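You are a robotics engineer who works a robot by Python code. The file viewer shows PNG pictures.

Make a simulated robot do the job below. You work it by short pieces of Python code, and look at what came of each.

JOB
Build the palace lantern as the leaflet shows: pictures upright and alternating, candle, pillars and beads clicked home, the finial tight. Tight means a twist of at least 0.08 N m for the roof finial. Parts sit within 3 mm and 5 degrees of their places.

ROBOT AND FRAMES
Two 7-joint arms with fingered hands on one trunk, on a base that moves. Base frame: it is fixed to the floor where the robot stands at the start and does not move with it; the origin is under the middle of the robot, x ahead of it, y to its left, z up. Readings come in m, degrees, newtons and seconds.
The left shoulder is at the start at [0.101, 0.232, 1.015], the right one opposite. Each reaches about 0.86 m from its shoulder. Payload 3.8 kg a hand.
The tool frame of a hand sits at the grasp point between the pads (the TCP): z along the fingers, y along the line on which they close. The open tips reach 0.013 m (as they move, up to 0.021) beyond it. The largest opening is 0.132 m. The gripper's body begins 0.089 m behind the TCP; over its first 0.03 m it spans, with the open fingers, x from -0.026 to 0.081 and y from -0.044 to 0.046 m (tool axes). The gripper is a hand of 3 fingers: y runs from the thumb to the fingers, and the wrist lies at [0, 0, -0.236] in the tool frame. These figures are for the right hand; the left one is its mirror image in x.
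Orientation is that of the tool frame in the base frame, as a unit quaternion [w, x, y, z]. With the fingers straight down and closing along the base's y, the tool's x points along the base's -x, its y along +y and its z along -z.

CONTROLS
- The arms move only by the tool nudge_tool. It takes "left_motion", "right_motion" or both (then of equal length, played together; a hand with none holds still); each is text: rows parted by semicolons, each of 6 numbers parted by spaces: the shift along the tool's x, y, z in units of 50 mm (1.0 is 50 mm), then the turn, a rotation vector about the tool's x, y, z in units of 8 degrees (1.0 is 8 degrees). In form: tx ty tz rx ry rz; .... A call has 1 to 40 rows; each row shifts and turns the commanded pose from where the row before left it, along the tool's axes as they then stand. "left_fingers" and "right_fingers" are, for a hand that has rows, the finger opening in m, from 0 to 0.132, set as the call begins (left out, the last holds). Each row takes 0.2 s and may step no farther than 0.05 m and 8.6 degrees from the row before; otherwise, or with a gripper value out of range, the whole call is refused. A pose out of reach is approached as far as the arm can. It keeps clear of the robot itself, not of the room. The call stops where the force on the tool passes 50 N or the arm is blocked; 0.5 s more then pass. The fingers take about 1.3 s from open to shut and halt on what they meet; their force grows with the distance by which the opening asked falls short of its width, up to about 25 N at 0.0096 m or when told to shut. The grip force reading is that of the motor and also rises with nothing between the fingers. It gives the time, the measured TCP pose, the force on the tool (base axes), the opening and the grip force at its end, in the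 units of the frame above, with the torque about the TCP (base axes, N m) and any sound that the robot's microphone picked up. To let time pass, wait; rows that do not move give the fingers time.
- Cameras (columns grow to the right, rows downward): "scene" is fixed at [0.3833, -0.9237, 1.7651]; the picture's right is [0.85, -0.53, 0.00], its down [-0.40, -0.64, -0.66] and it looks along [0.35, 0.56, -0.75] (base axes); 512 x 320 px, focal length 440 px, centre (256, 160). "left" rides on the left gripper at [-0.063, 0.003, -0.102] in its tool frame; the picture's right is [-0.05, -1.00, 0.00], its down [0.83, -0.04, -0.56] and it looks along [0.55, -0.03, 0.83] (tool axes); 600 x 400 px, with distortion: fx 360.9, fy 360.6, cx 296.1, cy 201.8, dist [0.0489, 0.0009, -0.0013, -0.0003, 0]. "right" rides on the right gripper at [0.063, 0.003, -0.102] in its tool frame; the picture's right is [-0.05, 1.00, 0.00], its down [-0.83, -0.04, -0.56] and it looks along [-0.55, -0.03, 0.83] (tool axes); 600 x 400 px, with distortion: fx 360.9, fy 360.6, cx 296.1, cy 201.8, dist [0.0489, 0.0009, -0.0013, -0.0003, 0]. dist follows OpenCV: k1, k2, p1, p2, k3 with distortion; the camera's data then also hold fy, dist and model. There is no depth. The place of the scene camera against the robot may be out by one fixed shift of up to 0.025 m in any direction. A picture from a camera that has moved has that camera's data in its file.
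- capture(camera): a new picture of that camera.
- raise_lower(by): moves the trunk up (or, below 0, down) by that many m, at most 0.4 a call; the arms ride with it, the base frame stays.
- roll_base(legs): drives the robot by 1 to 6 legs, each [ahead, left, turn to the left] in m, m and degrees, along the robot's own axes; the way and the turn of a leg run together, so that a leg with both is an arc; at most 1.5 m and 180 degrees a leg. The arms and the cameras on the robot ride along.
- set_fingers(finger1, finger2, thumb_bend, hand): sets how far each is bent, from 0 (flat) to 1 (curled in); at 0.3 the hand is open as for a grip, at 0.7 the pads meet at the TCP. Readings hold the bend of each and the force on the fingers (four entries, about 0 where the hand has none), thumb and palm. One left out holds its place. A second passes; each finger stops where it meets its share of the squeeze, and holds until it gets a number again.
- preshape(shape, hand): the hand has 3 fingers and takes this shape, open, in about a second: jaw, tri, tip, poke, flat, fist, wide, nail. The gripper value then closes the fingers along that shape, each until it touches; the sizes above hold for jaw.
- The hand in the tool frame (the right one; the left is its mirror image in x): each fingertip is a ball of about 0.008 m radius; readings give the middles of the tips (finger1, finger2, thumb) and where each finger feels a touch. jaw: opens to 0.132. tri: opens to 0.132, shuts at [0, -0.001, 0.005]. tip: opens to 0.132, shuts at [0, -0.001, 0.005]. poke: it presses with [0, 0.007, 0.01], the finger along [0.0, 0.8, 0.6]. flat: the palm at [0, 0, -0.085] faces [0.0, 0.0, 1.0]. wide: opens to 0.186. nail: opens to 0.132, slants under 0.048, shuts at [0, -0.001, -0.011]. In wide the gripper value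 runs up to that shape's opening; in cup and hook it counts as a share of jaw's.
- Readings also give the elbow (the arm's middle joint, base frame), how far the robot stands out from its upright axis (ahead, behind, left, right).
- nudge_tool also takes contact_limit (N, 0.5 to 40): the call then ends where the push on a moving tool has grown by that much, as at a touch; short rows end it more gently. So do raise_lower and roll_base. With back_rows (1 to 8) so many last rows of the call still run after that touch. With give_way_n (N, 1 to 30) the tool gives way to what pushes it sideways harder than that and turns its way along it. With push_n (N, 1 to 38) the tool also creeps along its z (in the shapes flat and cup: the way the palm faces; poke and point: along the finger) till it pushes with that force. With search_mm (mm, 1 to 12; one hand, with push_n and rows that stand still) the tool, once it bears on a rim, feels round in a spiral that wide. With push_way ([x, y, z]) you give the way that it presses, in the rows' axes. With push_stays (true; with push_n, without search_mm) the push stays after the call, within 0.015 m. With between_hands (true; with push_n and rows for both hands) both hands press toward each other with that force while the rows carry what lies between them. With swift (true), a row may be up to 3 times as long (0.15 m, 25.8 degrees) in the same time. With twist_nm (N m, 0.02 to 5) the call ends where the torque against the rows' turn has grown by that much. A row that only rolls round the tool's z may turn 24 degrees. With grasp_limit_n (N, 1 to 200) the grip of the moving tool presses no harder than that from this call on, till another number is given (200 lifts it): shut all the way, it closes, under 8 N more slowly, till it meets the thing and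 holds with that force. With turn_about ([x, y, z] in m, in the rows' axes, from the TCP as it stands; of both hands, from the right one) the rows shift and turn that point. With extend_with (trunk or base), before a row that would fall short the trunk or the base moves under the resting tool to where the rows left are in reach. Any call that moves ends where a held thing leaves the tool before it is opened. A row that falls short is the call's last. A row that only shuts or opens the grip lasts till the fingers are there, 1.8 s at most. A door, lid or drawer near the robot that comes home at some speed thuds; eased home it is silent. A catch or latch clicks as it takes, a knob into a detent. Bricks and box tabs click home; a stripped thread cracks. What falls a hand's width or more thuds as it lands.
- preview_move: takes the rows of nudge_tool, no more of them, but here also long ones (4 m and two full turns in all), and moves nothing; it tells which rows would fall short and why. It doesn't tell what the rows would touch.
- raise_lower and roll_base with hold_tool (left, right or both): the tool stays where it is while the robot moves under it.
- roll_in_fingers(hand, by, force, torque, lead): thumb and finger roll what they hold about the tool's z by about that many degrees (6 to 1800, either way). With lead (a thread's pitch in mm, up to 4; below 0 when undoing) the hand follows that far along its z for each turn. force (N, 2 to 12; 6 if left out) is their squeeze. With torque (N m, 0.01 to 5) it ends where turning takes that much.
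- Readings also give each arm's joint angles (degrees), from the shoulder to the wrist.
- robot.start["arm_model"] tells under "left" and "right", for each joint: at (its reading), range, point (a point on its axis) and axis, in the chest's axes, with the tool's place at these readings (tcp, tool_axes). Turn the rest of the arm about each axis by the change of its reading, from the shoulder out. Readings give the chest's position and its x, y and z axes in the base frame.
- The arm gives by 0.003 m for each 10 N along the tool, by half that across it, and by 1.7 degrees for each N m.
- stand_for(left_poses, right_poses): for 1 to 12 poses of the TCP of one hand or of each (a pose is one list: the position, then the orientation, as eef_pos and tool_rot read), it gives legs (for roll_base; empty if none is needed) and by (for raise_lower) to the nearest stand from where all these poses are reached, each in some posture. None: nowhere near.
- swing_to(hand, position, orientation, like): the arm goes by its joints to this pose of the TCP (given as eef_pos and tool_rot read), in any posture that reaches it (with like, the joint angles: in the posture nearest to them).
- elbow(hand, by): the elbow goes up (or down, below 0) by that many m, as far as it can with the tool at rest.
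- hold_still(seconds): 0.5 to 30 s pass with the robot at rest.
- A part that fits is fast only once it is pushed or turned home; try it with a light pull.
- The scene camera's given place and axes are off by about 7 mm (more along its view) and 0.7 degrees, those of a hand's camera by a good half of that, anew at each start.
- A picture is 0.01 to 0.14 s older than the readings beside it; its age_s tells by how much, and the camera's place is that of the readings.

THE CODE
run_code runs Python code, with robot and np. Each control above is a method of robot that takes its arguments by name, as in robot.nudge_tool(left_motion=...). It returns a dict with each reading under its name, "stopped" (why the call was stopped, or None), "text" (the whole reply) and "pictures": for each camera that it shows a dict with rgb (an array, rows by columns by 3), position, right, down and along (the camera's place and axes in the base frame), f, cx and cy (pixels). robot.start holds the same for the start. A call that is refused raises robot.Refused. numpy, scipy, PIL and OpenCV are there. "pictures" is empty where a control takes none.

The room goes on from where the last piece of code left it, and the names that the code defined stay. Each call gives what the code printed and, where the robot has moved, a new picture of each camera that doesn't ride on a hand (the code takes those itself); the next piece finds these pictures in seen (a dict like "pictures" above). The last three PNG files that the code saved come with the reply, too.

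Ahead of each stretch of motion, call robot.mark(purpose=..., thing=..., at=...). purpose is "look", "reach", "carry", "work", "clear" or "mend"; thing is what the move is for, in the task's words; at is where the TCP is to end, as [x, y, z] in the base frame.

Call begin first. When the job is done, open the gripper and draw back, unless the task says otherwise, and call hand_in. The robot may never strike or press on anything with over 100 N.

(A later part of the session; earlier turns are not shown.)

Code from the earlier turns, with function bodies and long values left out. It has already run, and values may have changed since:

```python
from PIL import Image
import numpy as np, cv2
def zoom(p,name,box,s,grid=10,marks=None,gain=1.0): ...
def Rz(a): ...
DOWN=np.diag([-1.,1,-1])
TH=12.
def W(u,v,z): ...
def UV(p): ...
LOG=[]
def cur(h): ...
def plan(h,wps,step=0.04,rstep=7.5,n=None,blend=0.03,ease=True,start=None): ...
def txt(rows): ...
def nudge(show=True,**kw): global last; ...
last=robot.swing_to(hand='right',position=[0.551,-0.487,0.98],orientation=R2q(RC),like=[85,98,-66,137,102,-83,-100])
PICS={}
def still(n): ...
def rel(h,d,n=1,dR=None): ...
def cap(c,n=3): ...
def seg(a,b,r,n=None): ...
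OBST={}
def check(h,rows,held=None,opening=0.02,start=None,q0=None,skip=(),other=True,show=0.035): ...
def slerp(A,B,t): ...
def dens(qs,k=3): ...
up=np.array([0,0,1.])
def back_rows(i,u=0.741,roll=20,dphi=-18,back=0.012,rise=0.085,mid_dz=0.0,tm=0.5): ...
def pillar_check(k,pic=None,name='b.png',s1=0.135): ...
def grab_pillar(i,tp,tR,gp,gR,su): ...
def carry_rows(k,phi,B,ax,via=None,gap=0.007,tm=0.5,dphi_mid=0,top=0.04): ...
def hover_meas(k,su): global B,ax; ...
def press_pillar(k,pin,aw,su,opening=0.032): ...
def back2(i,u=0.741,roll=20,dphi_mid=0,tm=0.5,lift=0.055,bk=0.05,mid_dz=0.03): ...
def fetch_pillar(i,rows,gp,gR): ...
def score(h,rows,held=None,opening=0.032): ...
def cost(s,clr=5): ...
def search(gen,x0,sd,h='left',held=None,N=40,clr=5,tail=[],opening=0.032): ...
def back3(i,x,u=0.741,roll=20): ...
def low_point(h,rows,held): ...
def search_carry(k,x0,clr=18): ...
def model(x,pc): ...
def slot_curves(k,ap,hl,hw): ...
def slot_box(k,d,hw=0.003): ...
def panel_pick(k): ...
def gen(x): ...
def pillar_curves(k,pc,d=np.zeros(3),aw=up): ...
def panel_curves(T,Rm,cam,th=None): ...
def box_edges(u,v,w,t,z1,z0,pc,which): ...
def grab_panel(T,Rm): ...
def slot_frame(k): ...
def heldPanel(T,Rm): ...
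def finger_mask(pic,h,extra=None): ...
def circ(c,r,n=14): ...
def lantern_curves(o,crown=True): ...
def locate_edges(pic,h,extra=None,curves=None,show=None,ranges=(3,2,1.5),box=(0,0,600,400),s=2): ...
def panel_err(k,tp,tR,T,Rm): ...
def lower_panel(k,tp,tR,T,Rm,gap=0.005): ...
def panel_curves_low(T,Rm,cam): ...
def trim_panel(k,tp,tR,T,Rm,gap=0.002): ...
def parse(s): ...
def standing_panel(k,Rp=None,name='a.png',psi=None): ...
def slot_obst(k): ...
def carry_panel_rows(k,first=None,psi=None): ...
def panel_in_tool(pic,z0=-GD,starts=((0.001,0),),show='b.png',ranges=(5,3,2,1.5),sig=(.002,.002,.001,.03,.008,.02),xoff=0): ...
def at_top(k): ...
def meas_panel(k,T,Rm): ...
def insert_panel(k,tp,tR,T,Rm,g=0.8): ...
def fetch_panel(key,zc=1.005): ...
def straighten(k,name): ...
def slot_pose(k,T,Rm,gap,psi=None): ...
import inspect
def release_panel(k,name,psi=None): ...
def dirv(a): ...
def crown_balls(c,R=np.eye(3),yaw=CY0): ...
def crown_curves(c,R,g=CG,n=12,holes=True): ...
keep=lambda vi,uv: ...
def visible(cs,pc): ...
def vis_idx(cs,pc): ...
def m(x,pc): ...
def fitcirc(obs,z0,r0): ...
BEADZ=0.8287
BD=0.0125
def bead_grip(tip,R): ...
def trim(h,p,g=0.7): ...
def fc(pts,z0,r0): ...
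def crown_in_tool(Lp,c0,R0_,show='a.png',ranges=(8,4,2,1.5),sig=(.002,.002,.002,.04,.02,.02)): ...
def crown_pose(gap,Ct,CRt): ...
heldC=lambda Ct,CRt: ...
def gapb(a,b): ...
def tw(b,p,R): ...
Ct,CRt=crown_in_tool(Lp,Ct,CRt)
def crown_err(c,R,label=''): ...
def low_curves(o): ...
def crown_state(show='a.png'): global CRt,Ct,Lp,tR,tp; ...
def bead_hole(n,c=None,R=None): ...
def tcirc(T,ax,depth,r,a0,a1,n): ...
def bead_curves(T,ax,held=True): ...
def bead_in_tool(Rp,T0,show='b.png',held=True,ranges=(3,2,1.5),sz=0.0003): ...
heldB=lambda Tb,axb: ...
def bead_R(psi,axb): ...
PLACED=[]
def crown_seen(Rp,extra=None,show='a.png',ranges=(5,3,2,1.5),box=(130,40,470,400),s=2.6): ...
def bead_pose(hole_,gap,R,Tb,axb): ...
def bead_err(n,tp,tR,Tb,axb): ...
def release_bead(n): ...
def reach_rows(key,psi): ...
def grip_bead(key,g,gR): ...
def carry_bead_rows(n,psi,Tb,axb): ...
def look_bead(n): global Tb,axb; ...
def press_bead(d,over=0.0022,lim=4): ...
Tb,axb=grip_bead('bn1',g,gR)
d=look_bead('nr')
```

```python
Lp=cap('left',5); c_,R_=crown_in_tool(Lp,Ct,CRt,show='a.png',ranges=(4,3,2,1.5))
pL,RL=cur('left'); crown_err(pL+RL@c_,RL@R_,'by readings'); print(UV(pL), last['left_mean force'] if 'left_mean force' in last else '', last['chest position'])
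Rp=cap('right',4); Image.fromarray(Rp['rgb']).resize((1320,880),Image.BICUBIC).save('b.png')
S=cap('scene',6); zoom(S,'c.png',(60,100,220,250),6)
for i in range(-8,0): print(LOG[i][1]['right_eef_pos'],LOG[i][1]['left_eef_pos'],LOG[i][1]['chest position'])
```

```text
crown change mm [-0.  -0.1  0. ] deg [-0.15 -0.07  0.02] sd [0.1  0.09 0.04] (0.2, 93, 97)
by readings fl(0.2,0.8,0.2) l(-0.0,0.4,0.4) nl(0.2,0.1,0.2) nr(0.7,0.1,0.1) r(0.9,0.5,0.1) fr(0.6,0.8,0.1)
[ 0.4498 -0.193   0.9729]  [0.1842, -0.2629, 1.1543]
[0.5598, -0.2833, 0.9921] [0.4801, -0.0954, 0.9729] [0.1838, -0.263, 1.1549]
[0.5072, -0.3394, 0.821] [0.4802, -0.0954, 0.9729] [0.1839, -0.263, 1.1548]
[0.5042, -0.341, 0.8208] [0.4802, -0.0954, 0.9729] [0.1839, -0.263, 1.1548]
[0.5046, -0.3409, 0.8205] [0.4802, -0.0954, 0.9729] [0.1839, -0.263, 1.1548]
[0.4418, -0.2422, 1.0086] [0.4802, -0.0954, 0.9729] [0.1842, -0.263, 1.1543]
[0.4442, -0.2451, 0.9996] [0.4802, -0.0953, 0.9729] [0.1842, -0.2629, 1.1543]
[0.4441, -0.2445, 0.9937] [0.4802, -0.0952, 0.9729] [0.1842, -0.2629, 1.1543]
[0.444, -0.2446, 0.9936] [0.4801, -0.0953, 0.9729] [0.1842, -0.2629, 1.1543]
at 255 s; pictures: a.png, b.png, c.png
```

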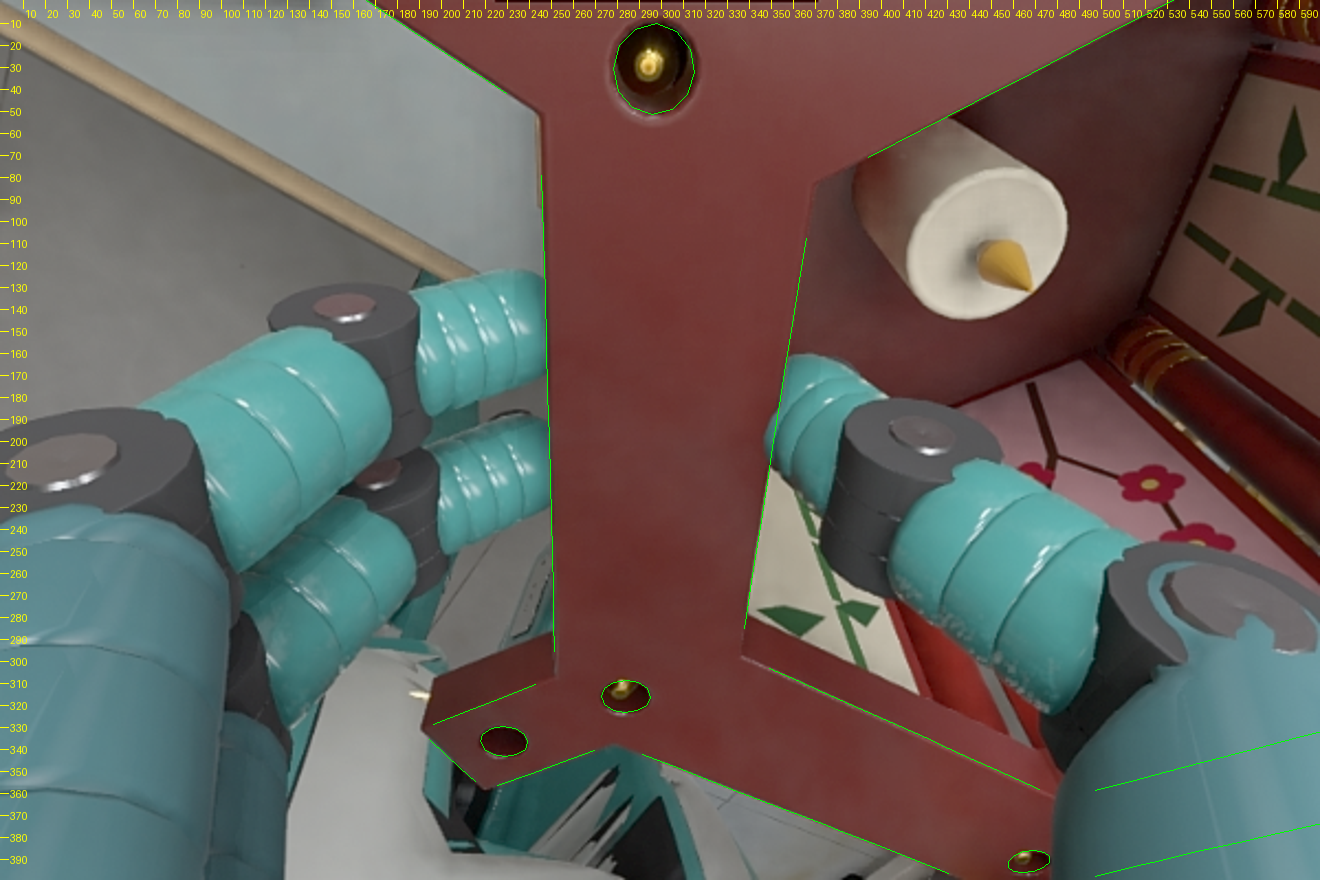

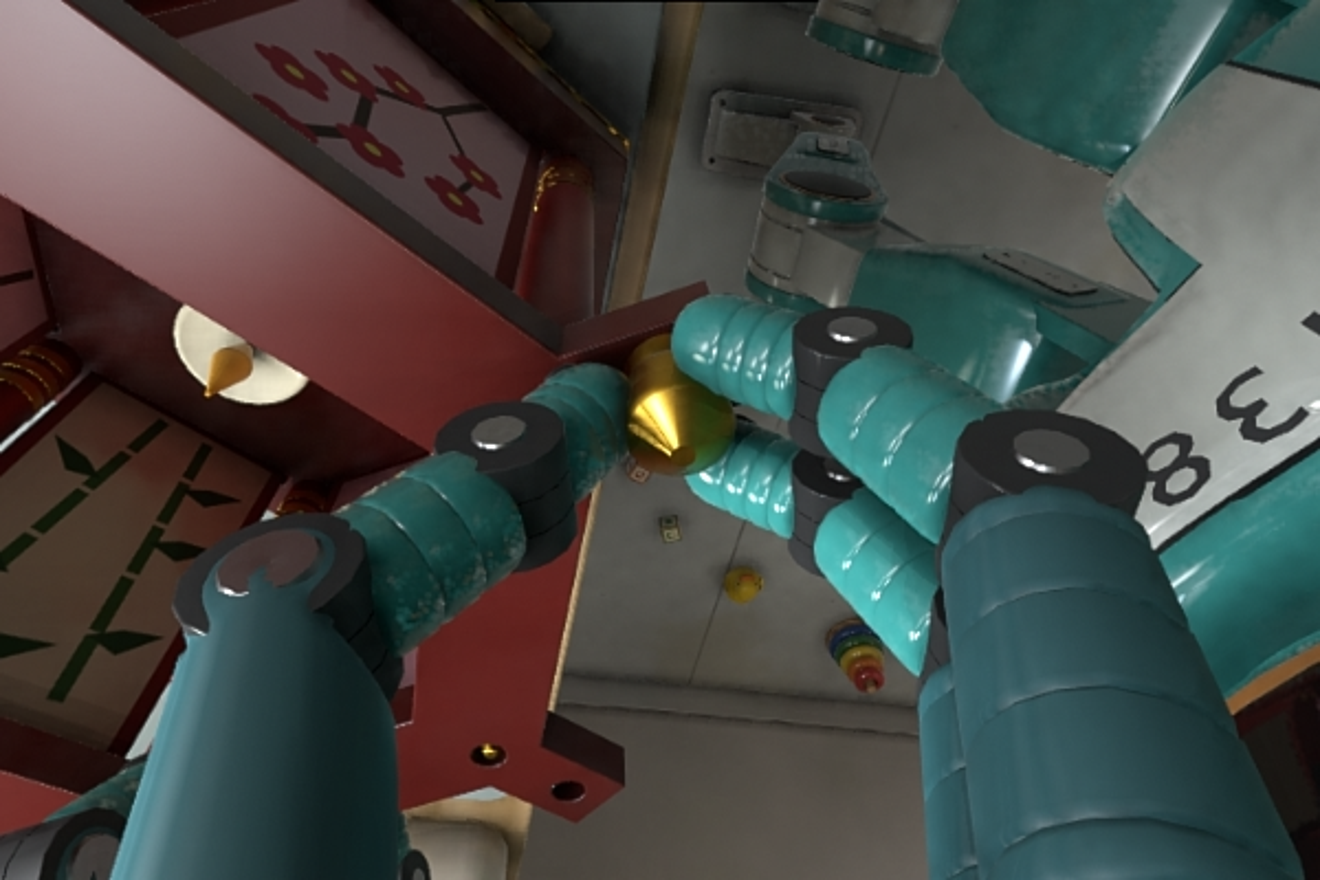

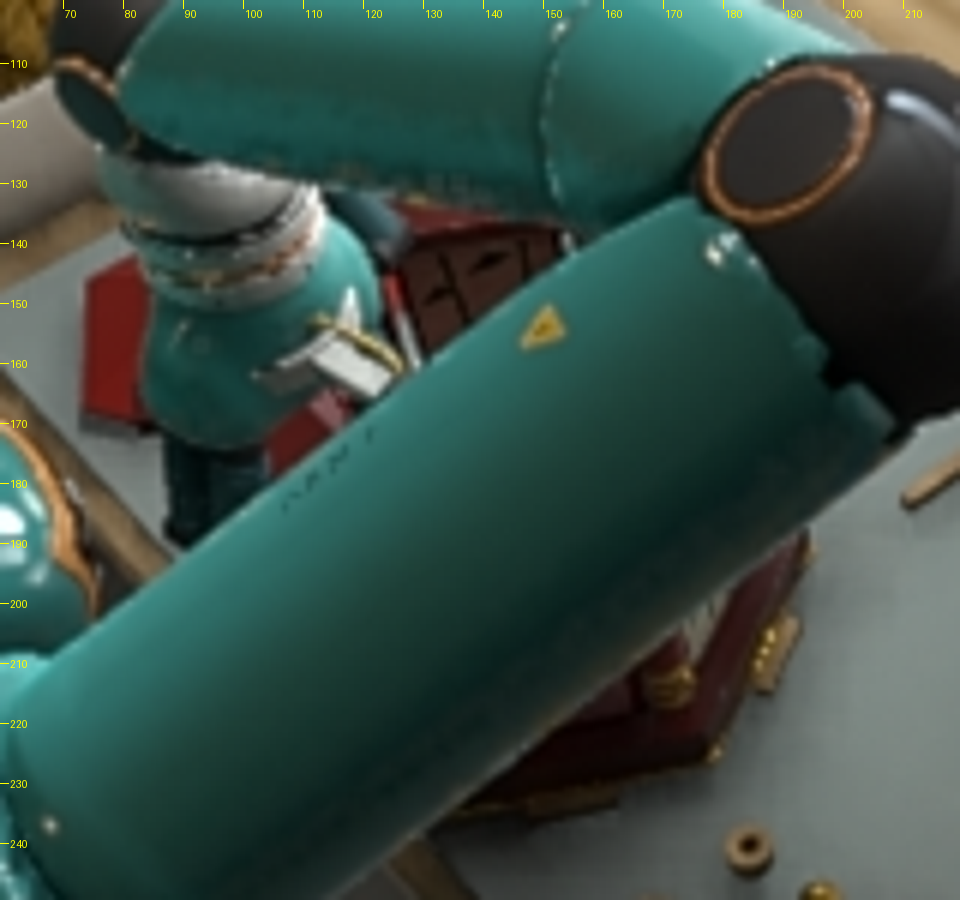

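```python
d=release_bead('nr')
Rp=cap('right',6); PICS['R40']=Rp; zoom(Rp,'a.png',(230,110,370,240),8,gain=1.6)
print(UV(cur('right')[0]))
```

```text
release: [] 0.0282
bead tip mm [-0.5  4.2 -8.9] tilt deg [ 0.2 -2.8] pin end [-0.4  2.4 27. ] (0.23, 43, 48)
crown seen [-0.3 -0.8  0. ] [ 0.2  -0.06 -0.03] sd [0.09 0.05 0.5 ] (0.2, 122, 126)
nr pin end off uv mm [-0.  -1.7] shoulder gap 2.2 tilt [-0.2 -0.7]
[ 0.3835 -0.3314  0.9934]
at 256 s; pictures: scene, c.png, a.png
```

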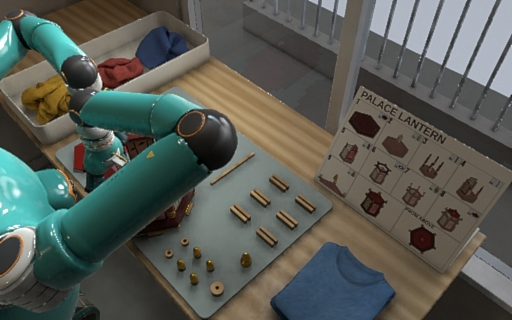

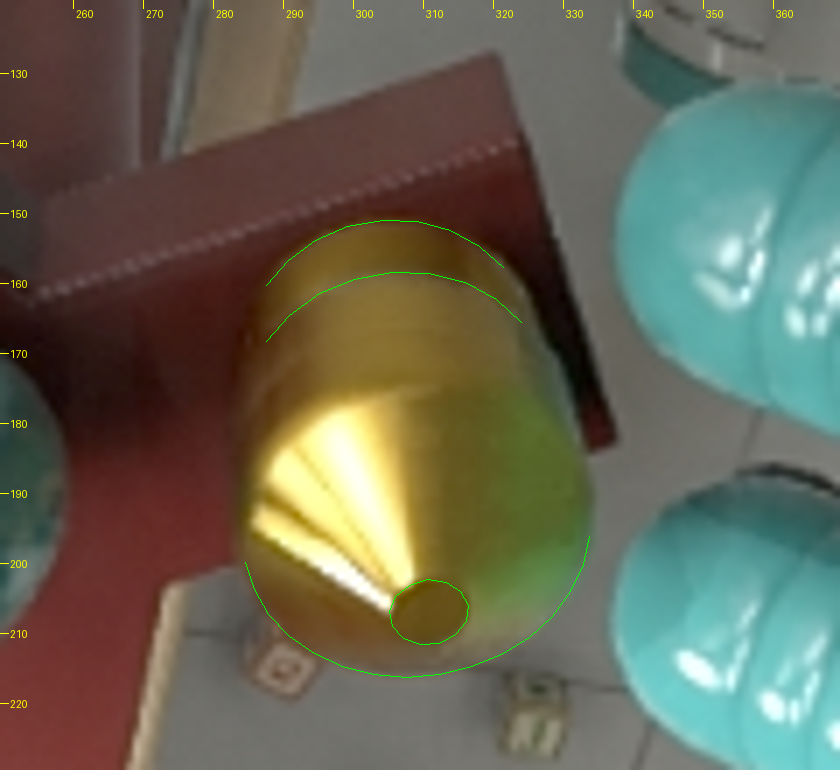

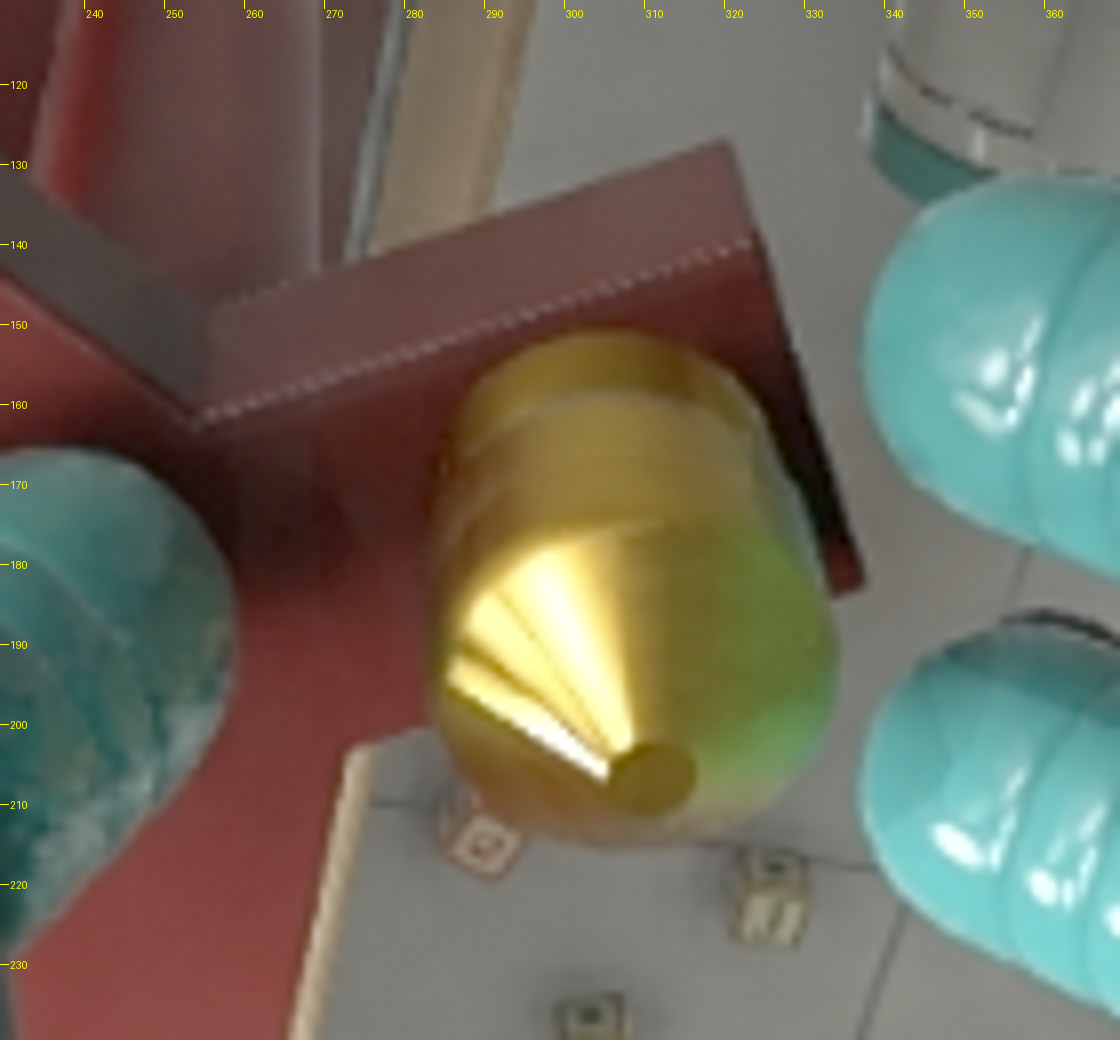

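```python
BH_=0.0256
def get_bead(key,psi=105):
    global Tb,axb
    rows,g,gR=reach_rows(key,psi)
    pv=robot.preview_move(right_motion=txt(rows))['text'].split('\n')[0]; assert pv.startswith('every'),pv
    s=score('right',rows,opening=0.028); assert s['clr']>=2,s
    robot.mark(purpose='reach',thing='bead',at=g.tolist())
    r=nudge(right_motion=txt(rows)); assert not r['stopped']
    Tb,axb=grip_bead(key,g,gR)
get_bead('bf2')
rows,tgt=carry_bead_rows('fr',105,Tb,axb)
```

```text
13 rows; clear mm: {'hand-Pnr': (11, 1), 'hand-bn2': (1, 13), 'hand-bn3': (18, 13), 'hand-bf2': (5, 13), 'hand-bf3': (18, 13), 'hand-crown': (8, 1), 'hand-Bnr': (3, 1), 'hand-table': (14, 13)} | q [  97.   68. -100.  128.   78.  -64. -113.] elb [ 0.41  -0.748  1.193] ikerr 0.0
Traceback (most recent call last):
  File "code152", line 10, in <module>
    get_bead('bf2')
    ~~~~~~~~^^^^^^^
  File "code152", line 6, in get_bead
    s=score('right',rows,opening=0.028); assert s['clr']>=2,s
                                                ^^^^^^^^^^^
AssertionError: {'n': 13, 'dq': 7, 'mg': 12, 'mgend': 16, 'clr': 1, 'ik': np.float64(0.0), 'ez': np.float64(1.19)}
at 256 s; pictures: scene
```

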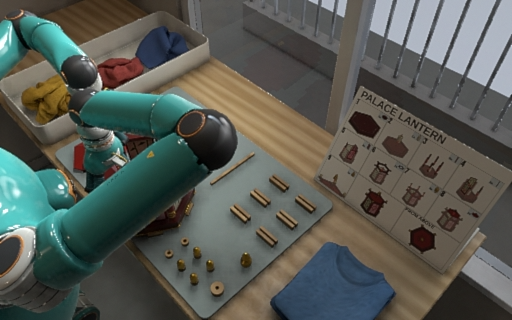

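```python
get_bead('bn2')
rows,tgt=carry_bead_rows('fr',105,Tb,axb)
```

```text
12 rows; clear mm: {'hand-Pnr': (11, 1), 'hand-bn2': (5, 12), 'hand-bn3': (18, 12), 'hand-bf2': (7, 12), 'hand-crown': (9, 1), 'hand-Bnr': (3, 1), 'hand-table': (14, 12)} | q [  94.   70.  -99.  138.   72.  -67. -104.] elb [ 0.401 -0.758  1.184] ikerr 0.0
right p [ 0.5151 -0.3902  0.8189] uv [ 0.4227 -0.4888] F [1.3, 0.1, 0.2] T [-0.01, -0.02, -0.02] open 0.0281 g 0.0 q [  94   70 -100  137   72  -66 -104] elb [ 0.402 -0.754  1.186]
  >> right joints allow a turn about the tool's z of: [280.0, -70.0]
bead tip mm [ -0.3   1.8 -10.1] tilt deg [ 0.7 -0.6] pin end [ 0.2  1.4 25.9] (0.16, 48, 48)
trimmed [ 0.9  1.6 -8. ]
0.0098 [9.1, 8.1, 0.1, 0.0, 15.9, 0.0]
bead tip mm [-0.4  4.2 -8. ] tilt deg [ 0.7 -4.5] pin end [ 0.1  1.4 27.9] (0.15, 38, 40)
14 rows; clear mm: {'hand-bn3': (19, 1), 'hand-bf2': (18, 1), 'hand-crown': (15, 14), 'held-Pfr': (16, 14), 'held-crown': (-2, 14), 'held-table': (4, 1)} | q [ 119.   42.  -88.   85.  113.  -85. -129.] elb [ 0.473 -0.589  1.269] ikerr 0.0
every row is in reach
at 261 s; pictures: scene, a.png, b.png
```

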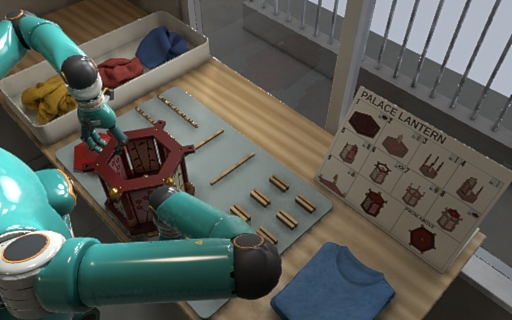

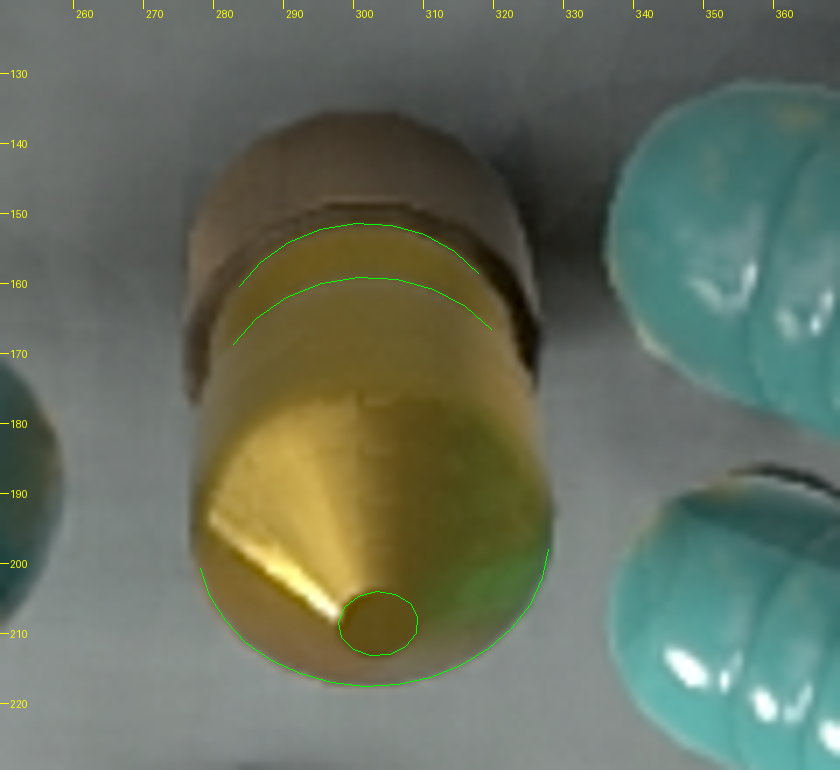

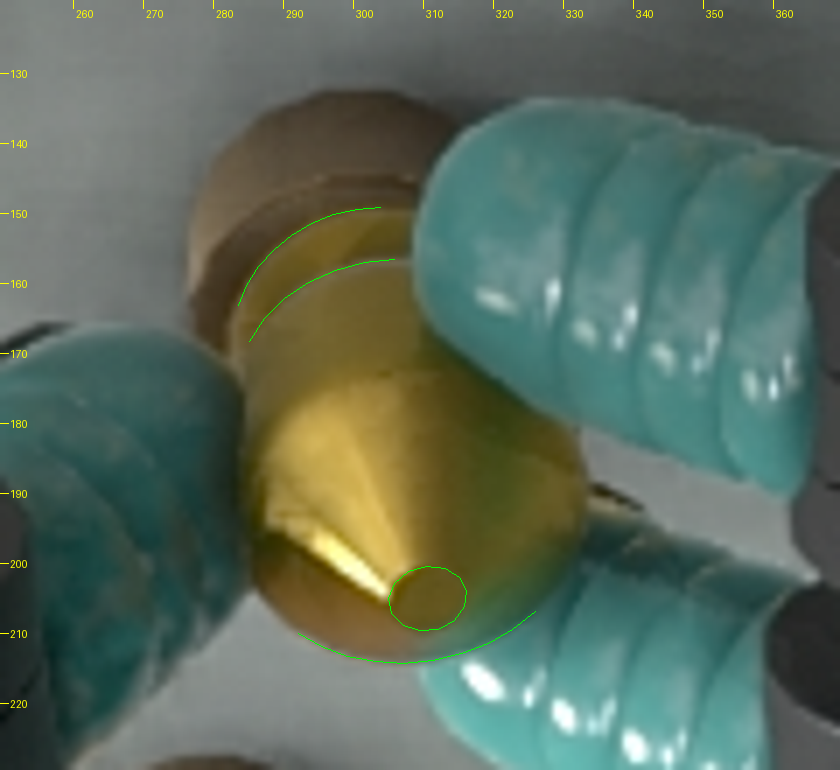

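```python
def bead_grip(tip,R):
    p=np.array([tip[0],tip[1],BEADZ-BD+0.0045]); return p-R[:,1]*0.003
exec(inspect.getsource(grip_bead).replace("np.array([0,0.002,-0.0072])","np.array([-0.0003,0.003,-0.0077])").replace("[0,0.0025,T_[2]]","[0,0.0035,T_[2]]"))
robot.mark(purpose='carry',thing='bead',at=(tgt-up*0.015).tolist())
r=nudge(right_motion=txt(rows)); assert not r['stopped']
d=look_bead('fr')
```

```text
right p [ 0.6565 -0.1991  1.009 ] uv [ 0.6008 -0.3312] F [-0.8, 0.6, 1.0] T [-0.04, 0.01, 0.02] open 0.0096 g 24.8 q [ 119   43  -88   86  112  -86 -129] elb [ 0.476 -0.591  1.27 ]
  >> right joints allow a turn about the tool's z of: [330.0, -40.0]
bead tip mm [-0.1  4.3 -8.3] tilt deg [ 0.7 -4.1] pin end [ 0.3  1.7 27.6] (0.17, 38, 40)
crown seen [ 0.6 -0.7 -0.1] [-0.03  0.02 -0.03] sd [0.09 0.11 0.52] (0.39, 202, 213)
fr pin end off uv mm [ 0.8 -1.1] shoulder gap 16.4 tilt [-0.1  0. ]
at 264 s; pictures: scene, b.png, a.png
```

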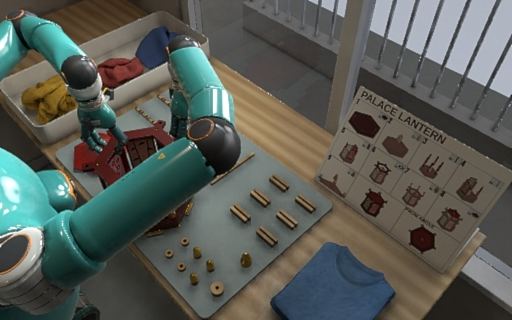

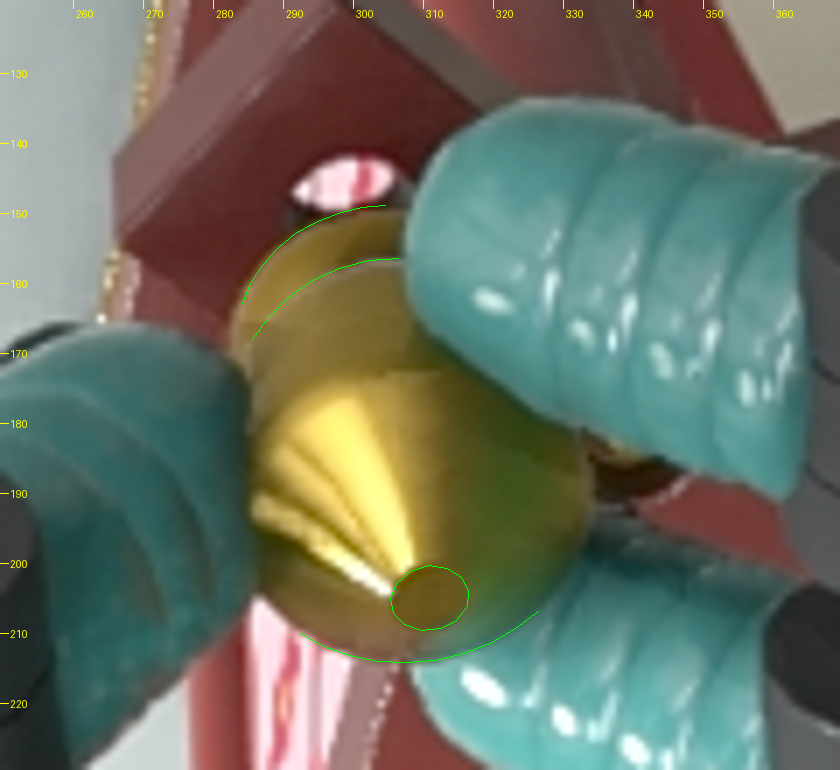

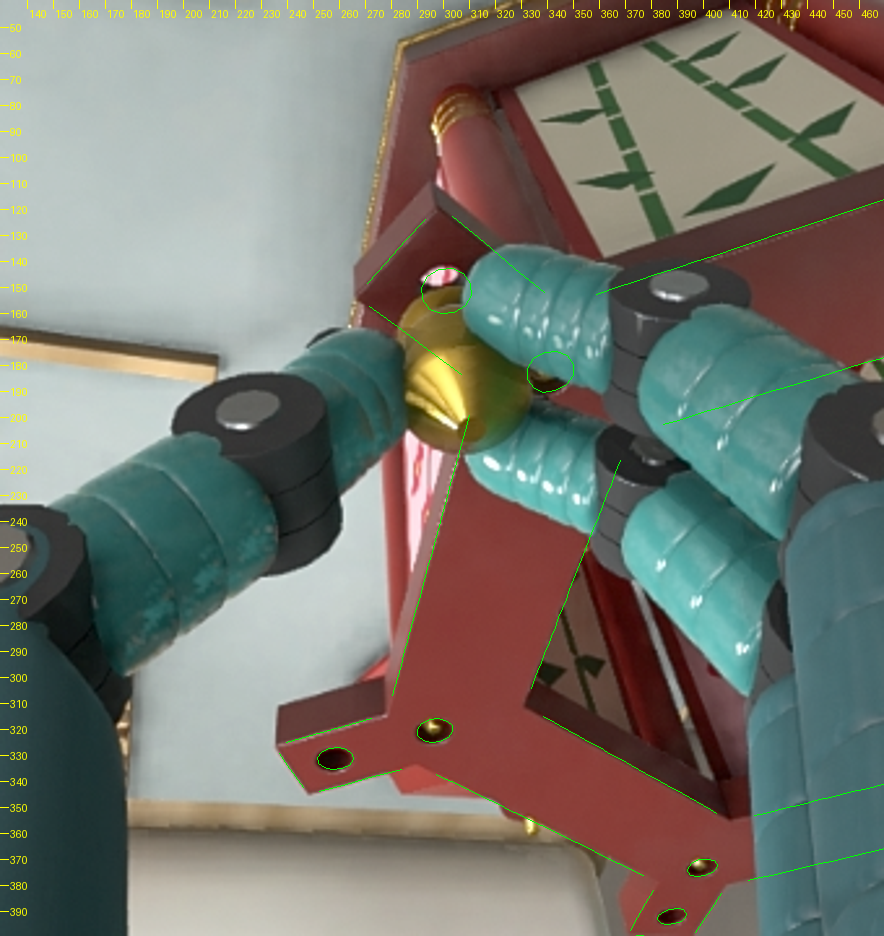

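```python
def press_bead(d,over=0.003,lim=4,g=0.7):
    robot.mark(purpose='work',thing='bead',at=(cur('right')[0]-d).tolist())
    rows=rel('right',[-d[0]*g,-d[1]*g,-0.004],1)+rel('right',[0,0,-(d[2]-0.004-0.003)],4)+rel('right',[0,0,-0.003-over],6)
    return nudge(right_motion=txt(rows),contact_limit=lim)
r=press_bead(d)
print(last['left_contact_force'],last['left_wrist_torque'])
d=look_bead('fr')
```

```text
STOPPED stopped in row 11 (right hand): the force on the tool changed by as much as was asked; the commanded pose now lies on the row's line, as far along as the tool got
right p [ 0.6549 -0.1987  0.9931] uv [ 0.5993 -0.3305] F [-0.5, -1.0, 0.3] T [0.01, 0.01, 0.02] open 0.0098 g 24.8 q [ 117   42  -89   86  111  -84 -128] elb [ 0.473 -0.587  1.263]
  >> right joints allow a turn about the tool's z of: [330.0, -40.0] | heard: snap | stopped in row 11 (right hand): the force on the tool changed by as much as was asked; the commanded pose now lies on the row's line, as far along as the tool got
[-1.1, 0.5, -0.9] [0.05, 0.06, 0.0]
bead tip mm [-0.4  4.2 -8.3] tilt deg [ 1.1 -4.8] pin end [ 0.3  1.2 27.5] (0.22, 37, 40)
crown seen [-0.6  0.4  0.1] [ 0.77 -0.05  0.21] sd [0.13 0.13 0.51] (0.29, 143, 151)
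fr pin end off uv mm [ 1.2 -0.9] shoulder gap 0.5 tilt [-0.1 -0.3]
at 267 s; pictures: scene, b.png, a.png
```

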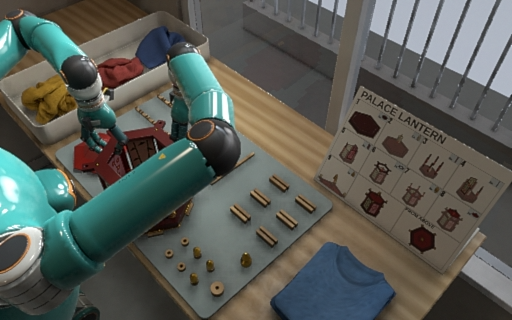

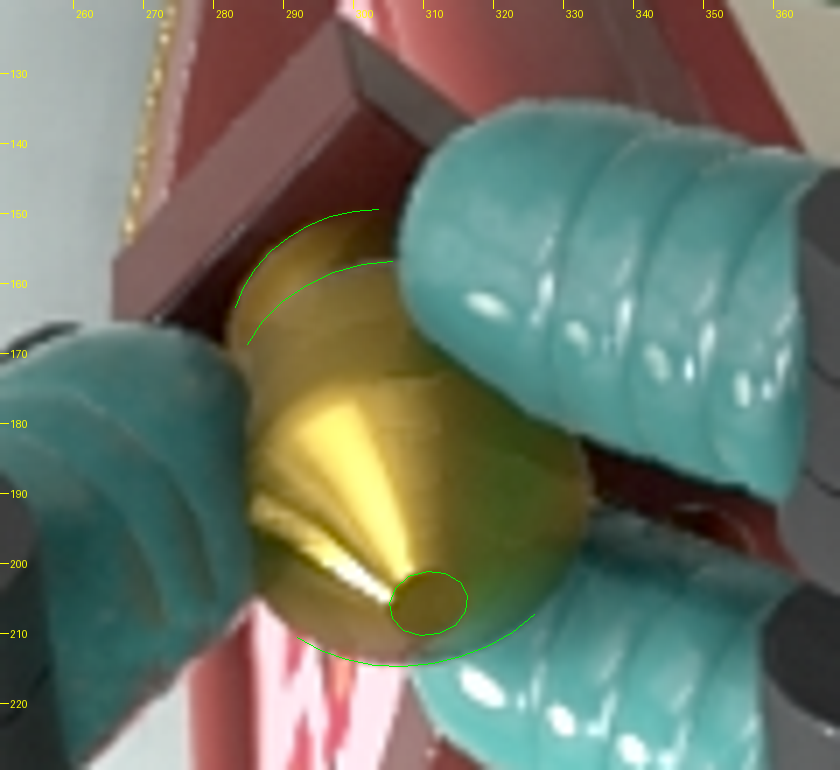

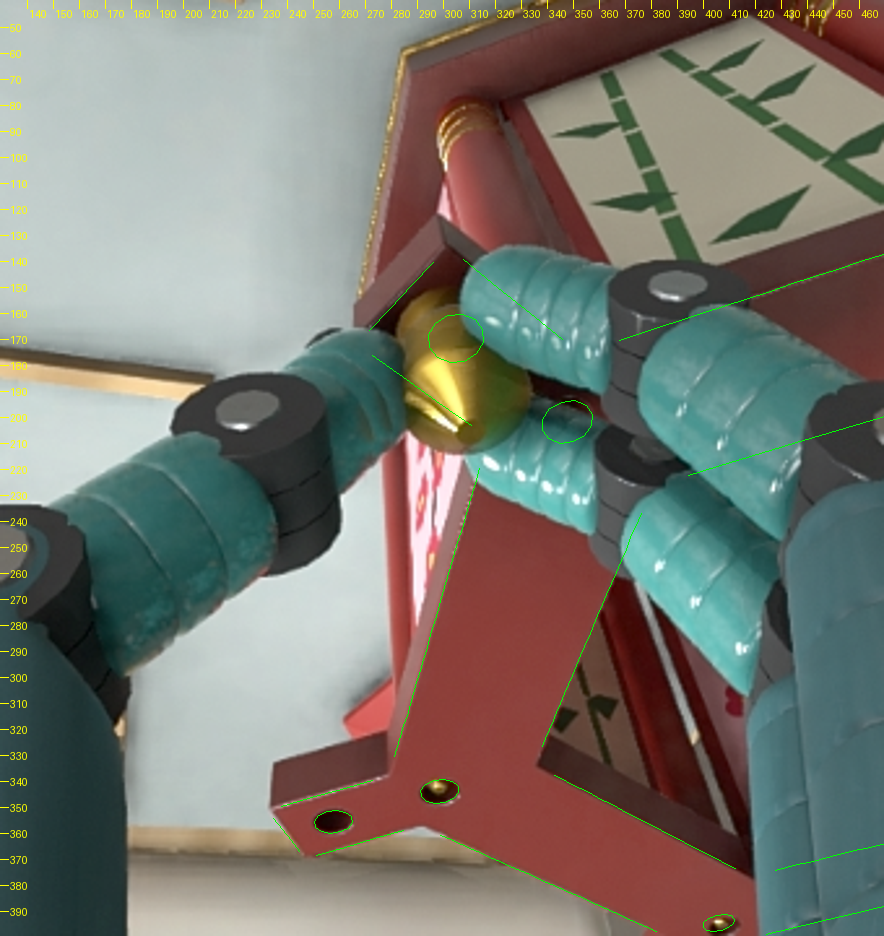

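```python
def release_bead(n,**kw):
    robot.mark(purpose='clear',thing='bead',at=(cur('right')[0]+up*0.035).tolist())
    r=nudge(right_motion=still(1),right_fingers=0.028,show=False,**kw); print('release:',[l for l in r['text'].split('\n') if 'heard' in l],r['right_opening'])
    PLACED.append(n); OBST['B'+n]=seg(bead_hole(n)+up*0.008,bead_hole(n)+up*0.017,0.009)
    Rp=cap('right',3); T_,a_=bead_in_tool(Rp,Tb,held=False,show='c.png',sz=0.0002); tp,tR=crown_seen(Rp,heldB(T_,a_),show=None,ranges=(3,2,1.5)); return bead_err(n,tp,tR,T_,a_)
d=release_bead('fr',left_motion=still(1),left_fingers=0.05)
print(last['left_opening'],last['left_finger forces'])
rows,g,gR=reach_rows('bf2',105)
pL,RL=cur('left'); RLw=Rz(TH+60)@DOWN; lw=W(0.495,0.03,0.975)
wl=[(pL+up*0.045,RL),(W(0.47,-0.10,1.02),slerp(RL,RLw,0.5)),(lw,RLw)]
rl=plan('left',wl,blend=0.025,n=len(rows)); print(len(rl),len(rows)); check('left',rl,opening=0.05,other=False)
print(robot.preview_move(left_motion=txt(rl),right_motion=txt(rows))['text'].split('\n')[0])
```

```text
release: [] 0.0284
bead tip mm [-0.6  4.2 -8.4] tilt deg [ 1.7 -4.1] pin end [ 0.4  1.6 27.5] (0.17, 45, 48)
crown seen [-0.4  0.3  0.1] [ 0.6  -0.06  0.17] sd [0.11 0.1  0.51] (0.26, 147, 159)
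fr pin end off uv mm [ 0.8 -1. ] shoulder gap 0.3 tilt [-0.5 -0.9]
0.0502 [0.0, 0.0, 0.1, 0.0, 0.0, 0.0]
13 rows; clear mm: {'hand-Pfr': (12, 1), 'hand-bn3': (19, 13), 'hand-bf2': (4, 13), 'hand-bf3': (18, 13), 'hand-crown': (8, 1), 'hand-Bfr': (4, 1), 'hand-table': (14, 13)} | q [  97.   68. -100.  128.   79.  -64. -113.] elb [ 0.409 -0.747  1.193] ikerr 0.0
13 13
13 rows; clear mm: {'hand-Pl': (29, 1), 'hand-S2': (22, 1), 'hand-crown': (5, 1)} | q [ 77.  94. -55. 124. -79.  88.  20.] elb [0.282 0.24  1.218] ikerr 0.0
every row is in reach
at 268 s; pictures: scene, c.png
```

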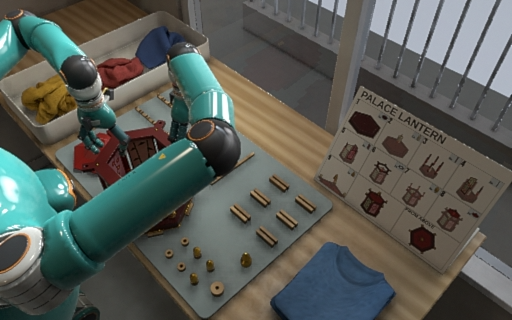

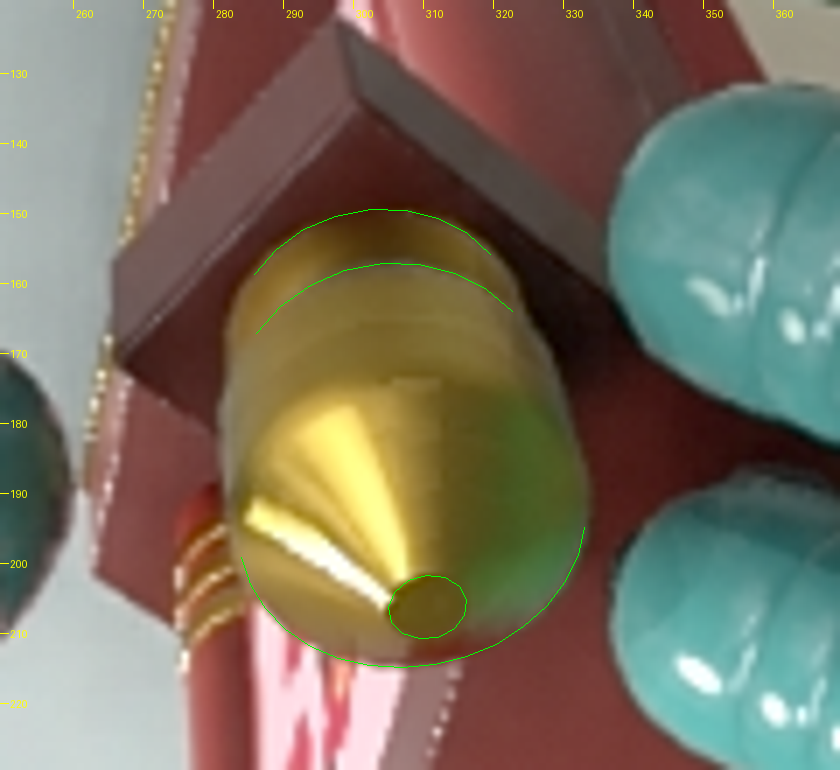

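```python
robot.mark(purpose='reach',thing='bead',at=g.tolist())
r=nudge(left_motion=txt(rl),right_motion=txt(rows)); assert not r['stopped']
Tb,axb=grip_bead('bf2',g,gR)
rows,tgt=carry_bead_rows('fl',105,Tb,axb)
Lp=cap('left',5); PICS['L41']=Lp; Image.fromarray(Lp['rgb']).resize((1320,880),Image.BICUBIC).save('c.png')
```

```text
left p [0.4779 0.1304 0.9756] uv [0.4946 0.0282] F [0.3, 0.1, -0.2] T [0.02, -0.01, 0.0] open 0.0503 g 0.1 q [ 76  94 -54 124 -80  88  21] elb [0.282 0.24  1.22 ]
right p [ 0.5661 -0.3782  0.8226] uv [ 0.4751 -0.4876] F [0.7, 0.7, 0.1] T [-0.01, 0.0, 0.01] open 0.0288 g 0.2 q [  96   68  -99  127   78  -65 -113] elb [ 0.41  -0.747  1.194]
  >> left joints allow a turn about the tool's z of: [190.0, -150.0] | right joints allow a turn about the tool's z of: [290.0, -60.0]
bead tip mm [-1.   4.1 -6.2] tilt deg [0.1 0.2] pin end [-0.9  4.2 29.8] (0.13, 47, 48)
0.0092 [8.5, 8.6, 0.1, 0.2, 16.7, 0.1]
bead tip mm [-0.8  5.1 -6.3] tilt deg [ 0.  -3.6] pin end [-0.7  2.8 29.6] (0.13, 40, 40)
16 rows; clear mm: {'hand-bf3': (19, 1), 'hand-crown': (17, 16), 'held-Pfl': (16, 16), 'held-crown': (-2, 16), 'held-table': (4, 1)} | q [ 121.   20.  -87.   63.  114.  -88. -128.] elb [ 0.473 -0.465  1.259] ikerr 0.0
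every row is in reach
at 273 s; pictures: scene, a.png, b.png, c.png
```

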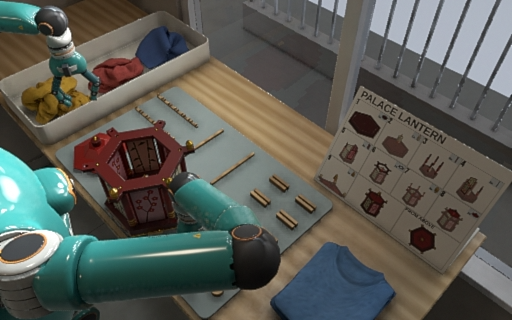

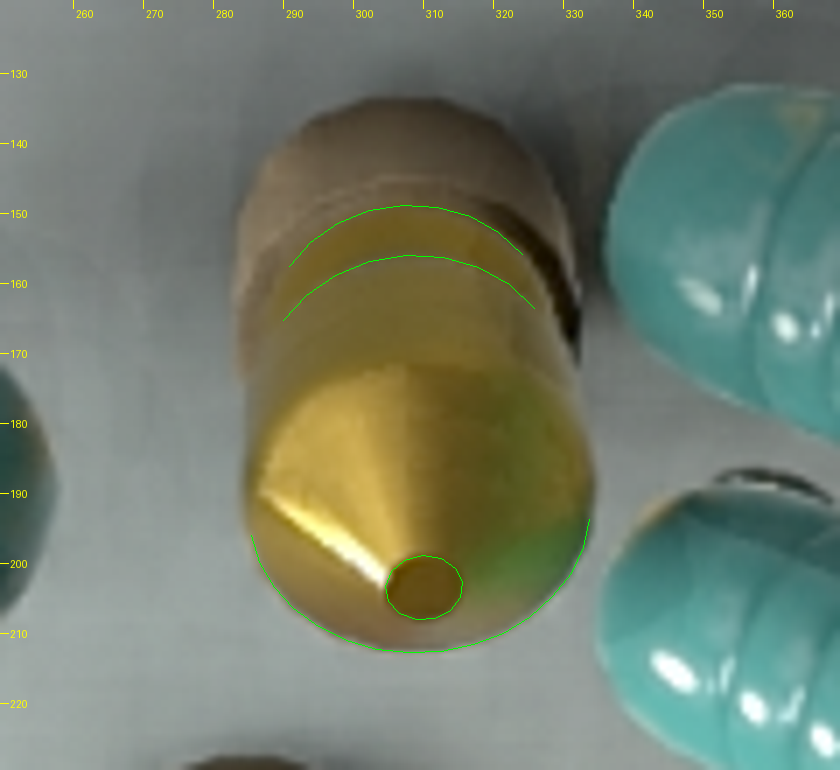

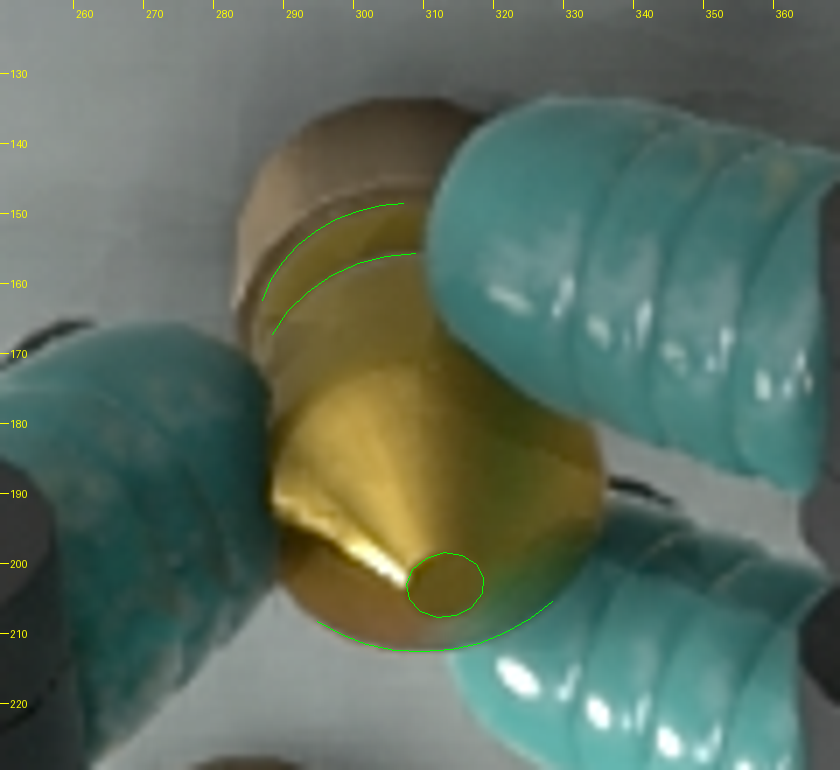

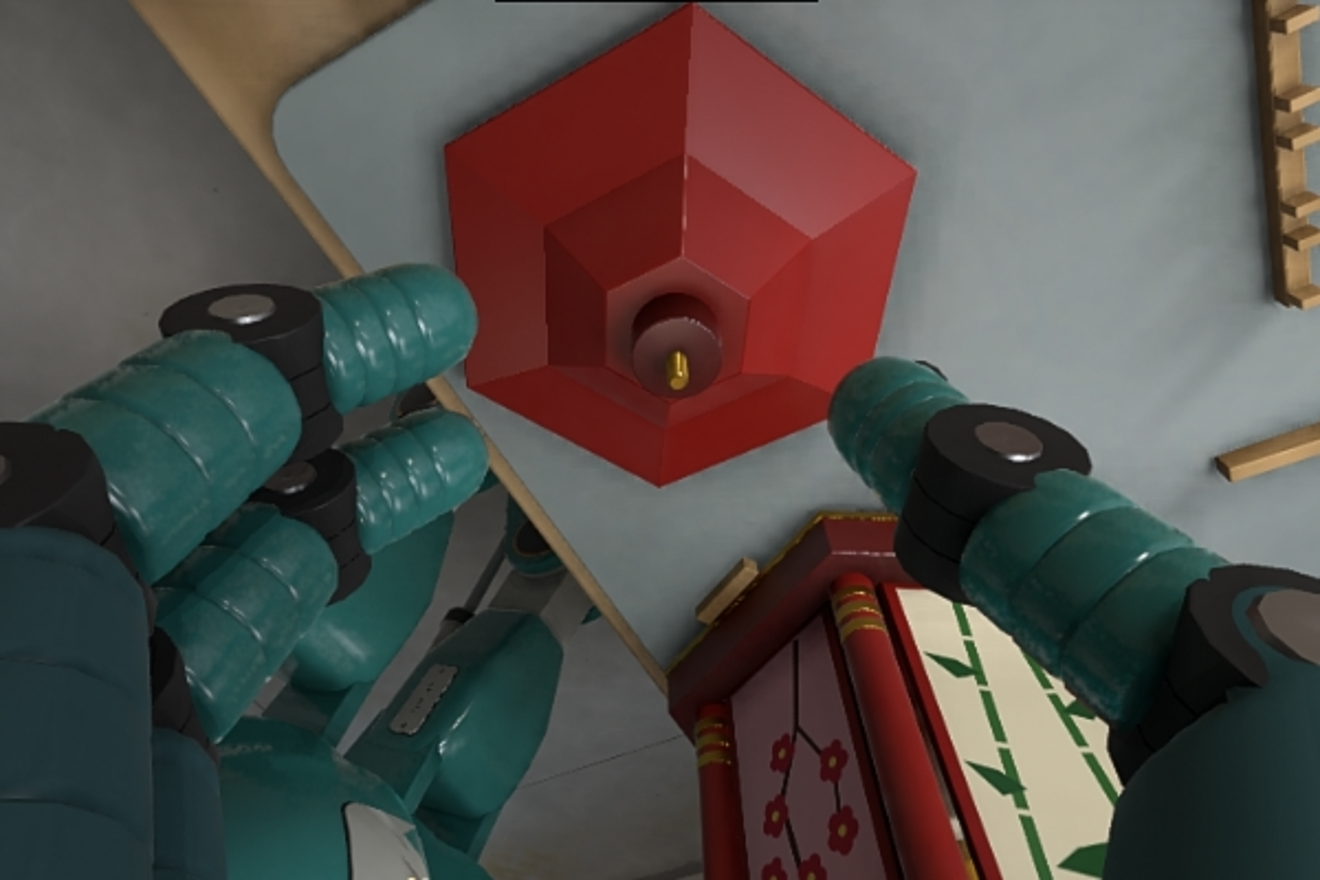

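```python
robot.mark(purpose='carry',thing='bead',at=(tgt-up*0.015).tolist())
r=nudge(right_motion=txt(rows)); assert not r['stopped']
d=look_bead('fl')
```

```text
right p [ 0.6302 -0.0756  1.0073] uv [ 0.6007 -0.205 ] F [-0.4, -0.2, 0.0] T [-0.01, -0.03, -0.01] open 0.0085 g 24.3 q [ 122   20  -87   64  114  -87 -128] elb [ 0.476 -0.463  1.257]
  >> right joints allow a turn about the tool's z of: [320.0, -40.0]
bead tip mm [-0.9  4.7 -6.4] tilt deg [ 0.5 -3.9] pin end [-0.6  2.3 29.5] (0.15, 37, 40)
crown seen [-0.1  0.7  0. ] [ 0.44 -0.21 -0.13] sd [0.19 0.11 0.5 ] (0.4, 52, 62)
fl pin end off uv mm [1.8 0.5] shoulder gap 12.7 tilt [-0.1 -0.5]
at 277 s; pictures: scene, b.png, a.png
```

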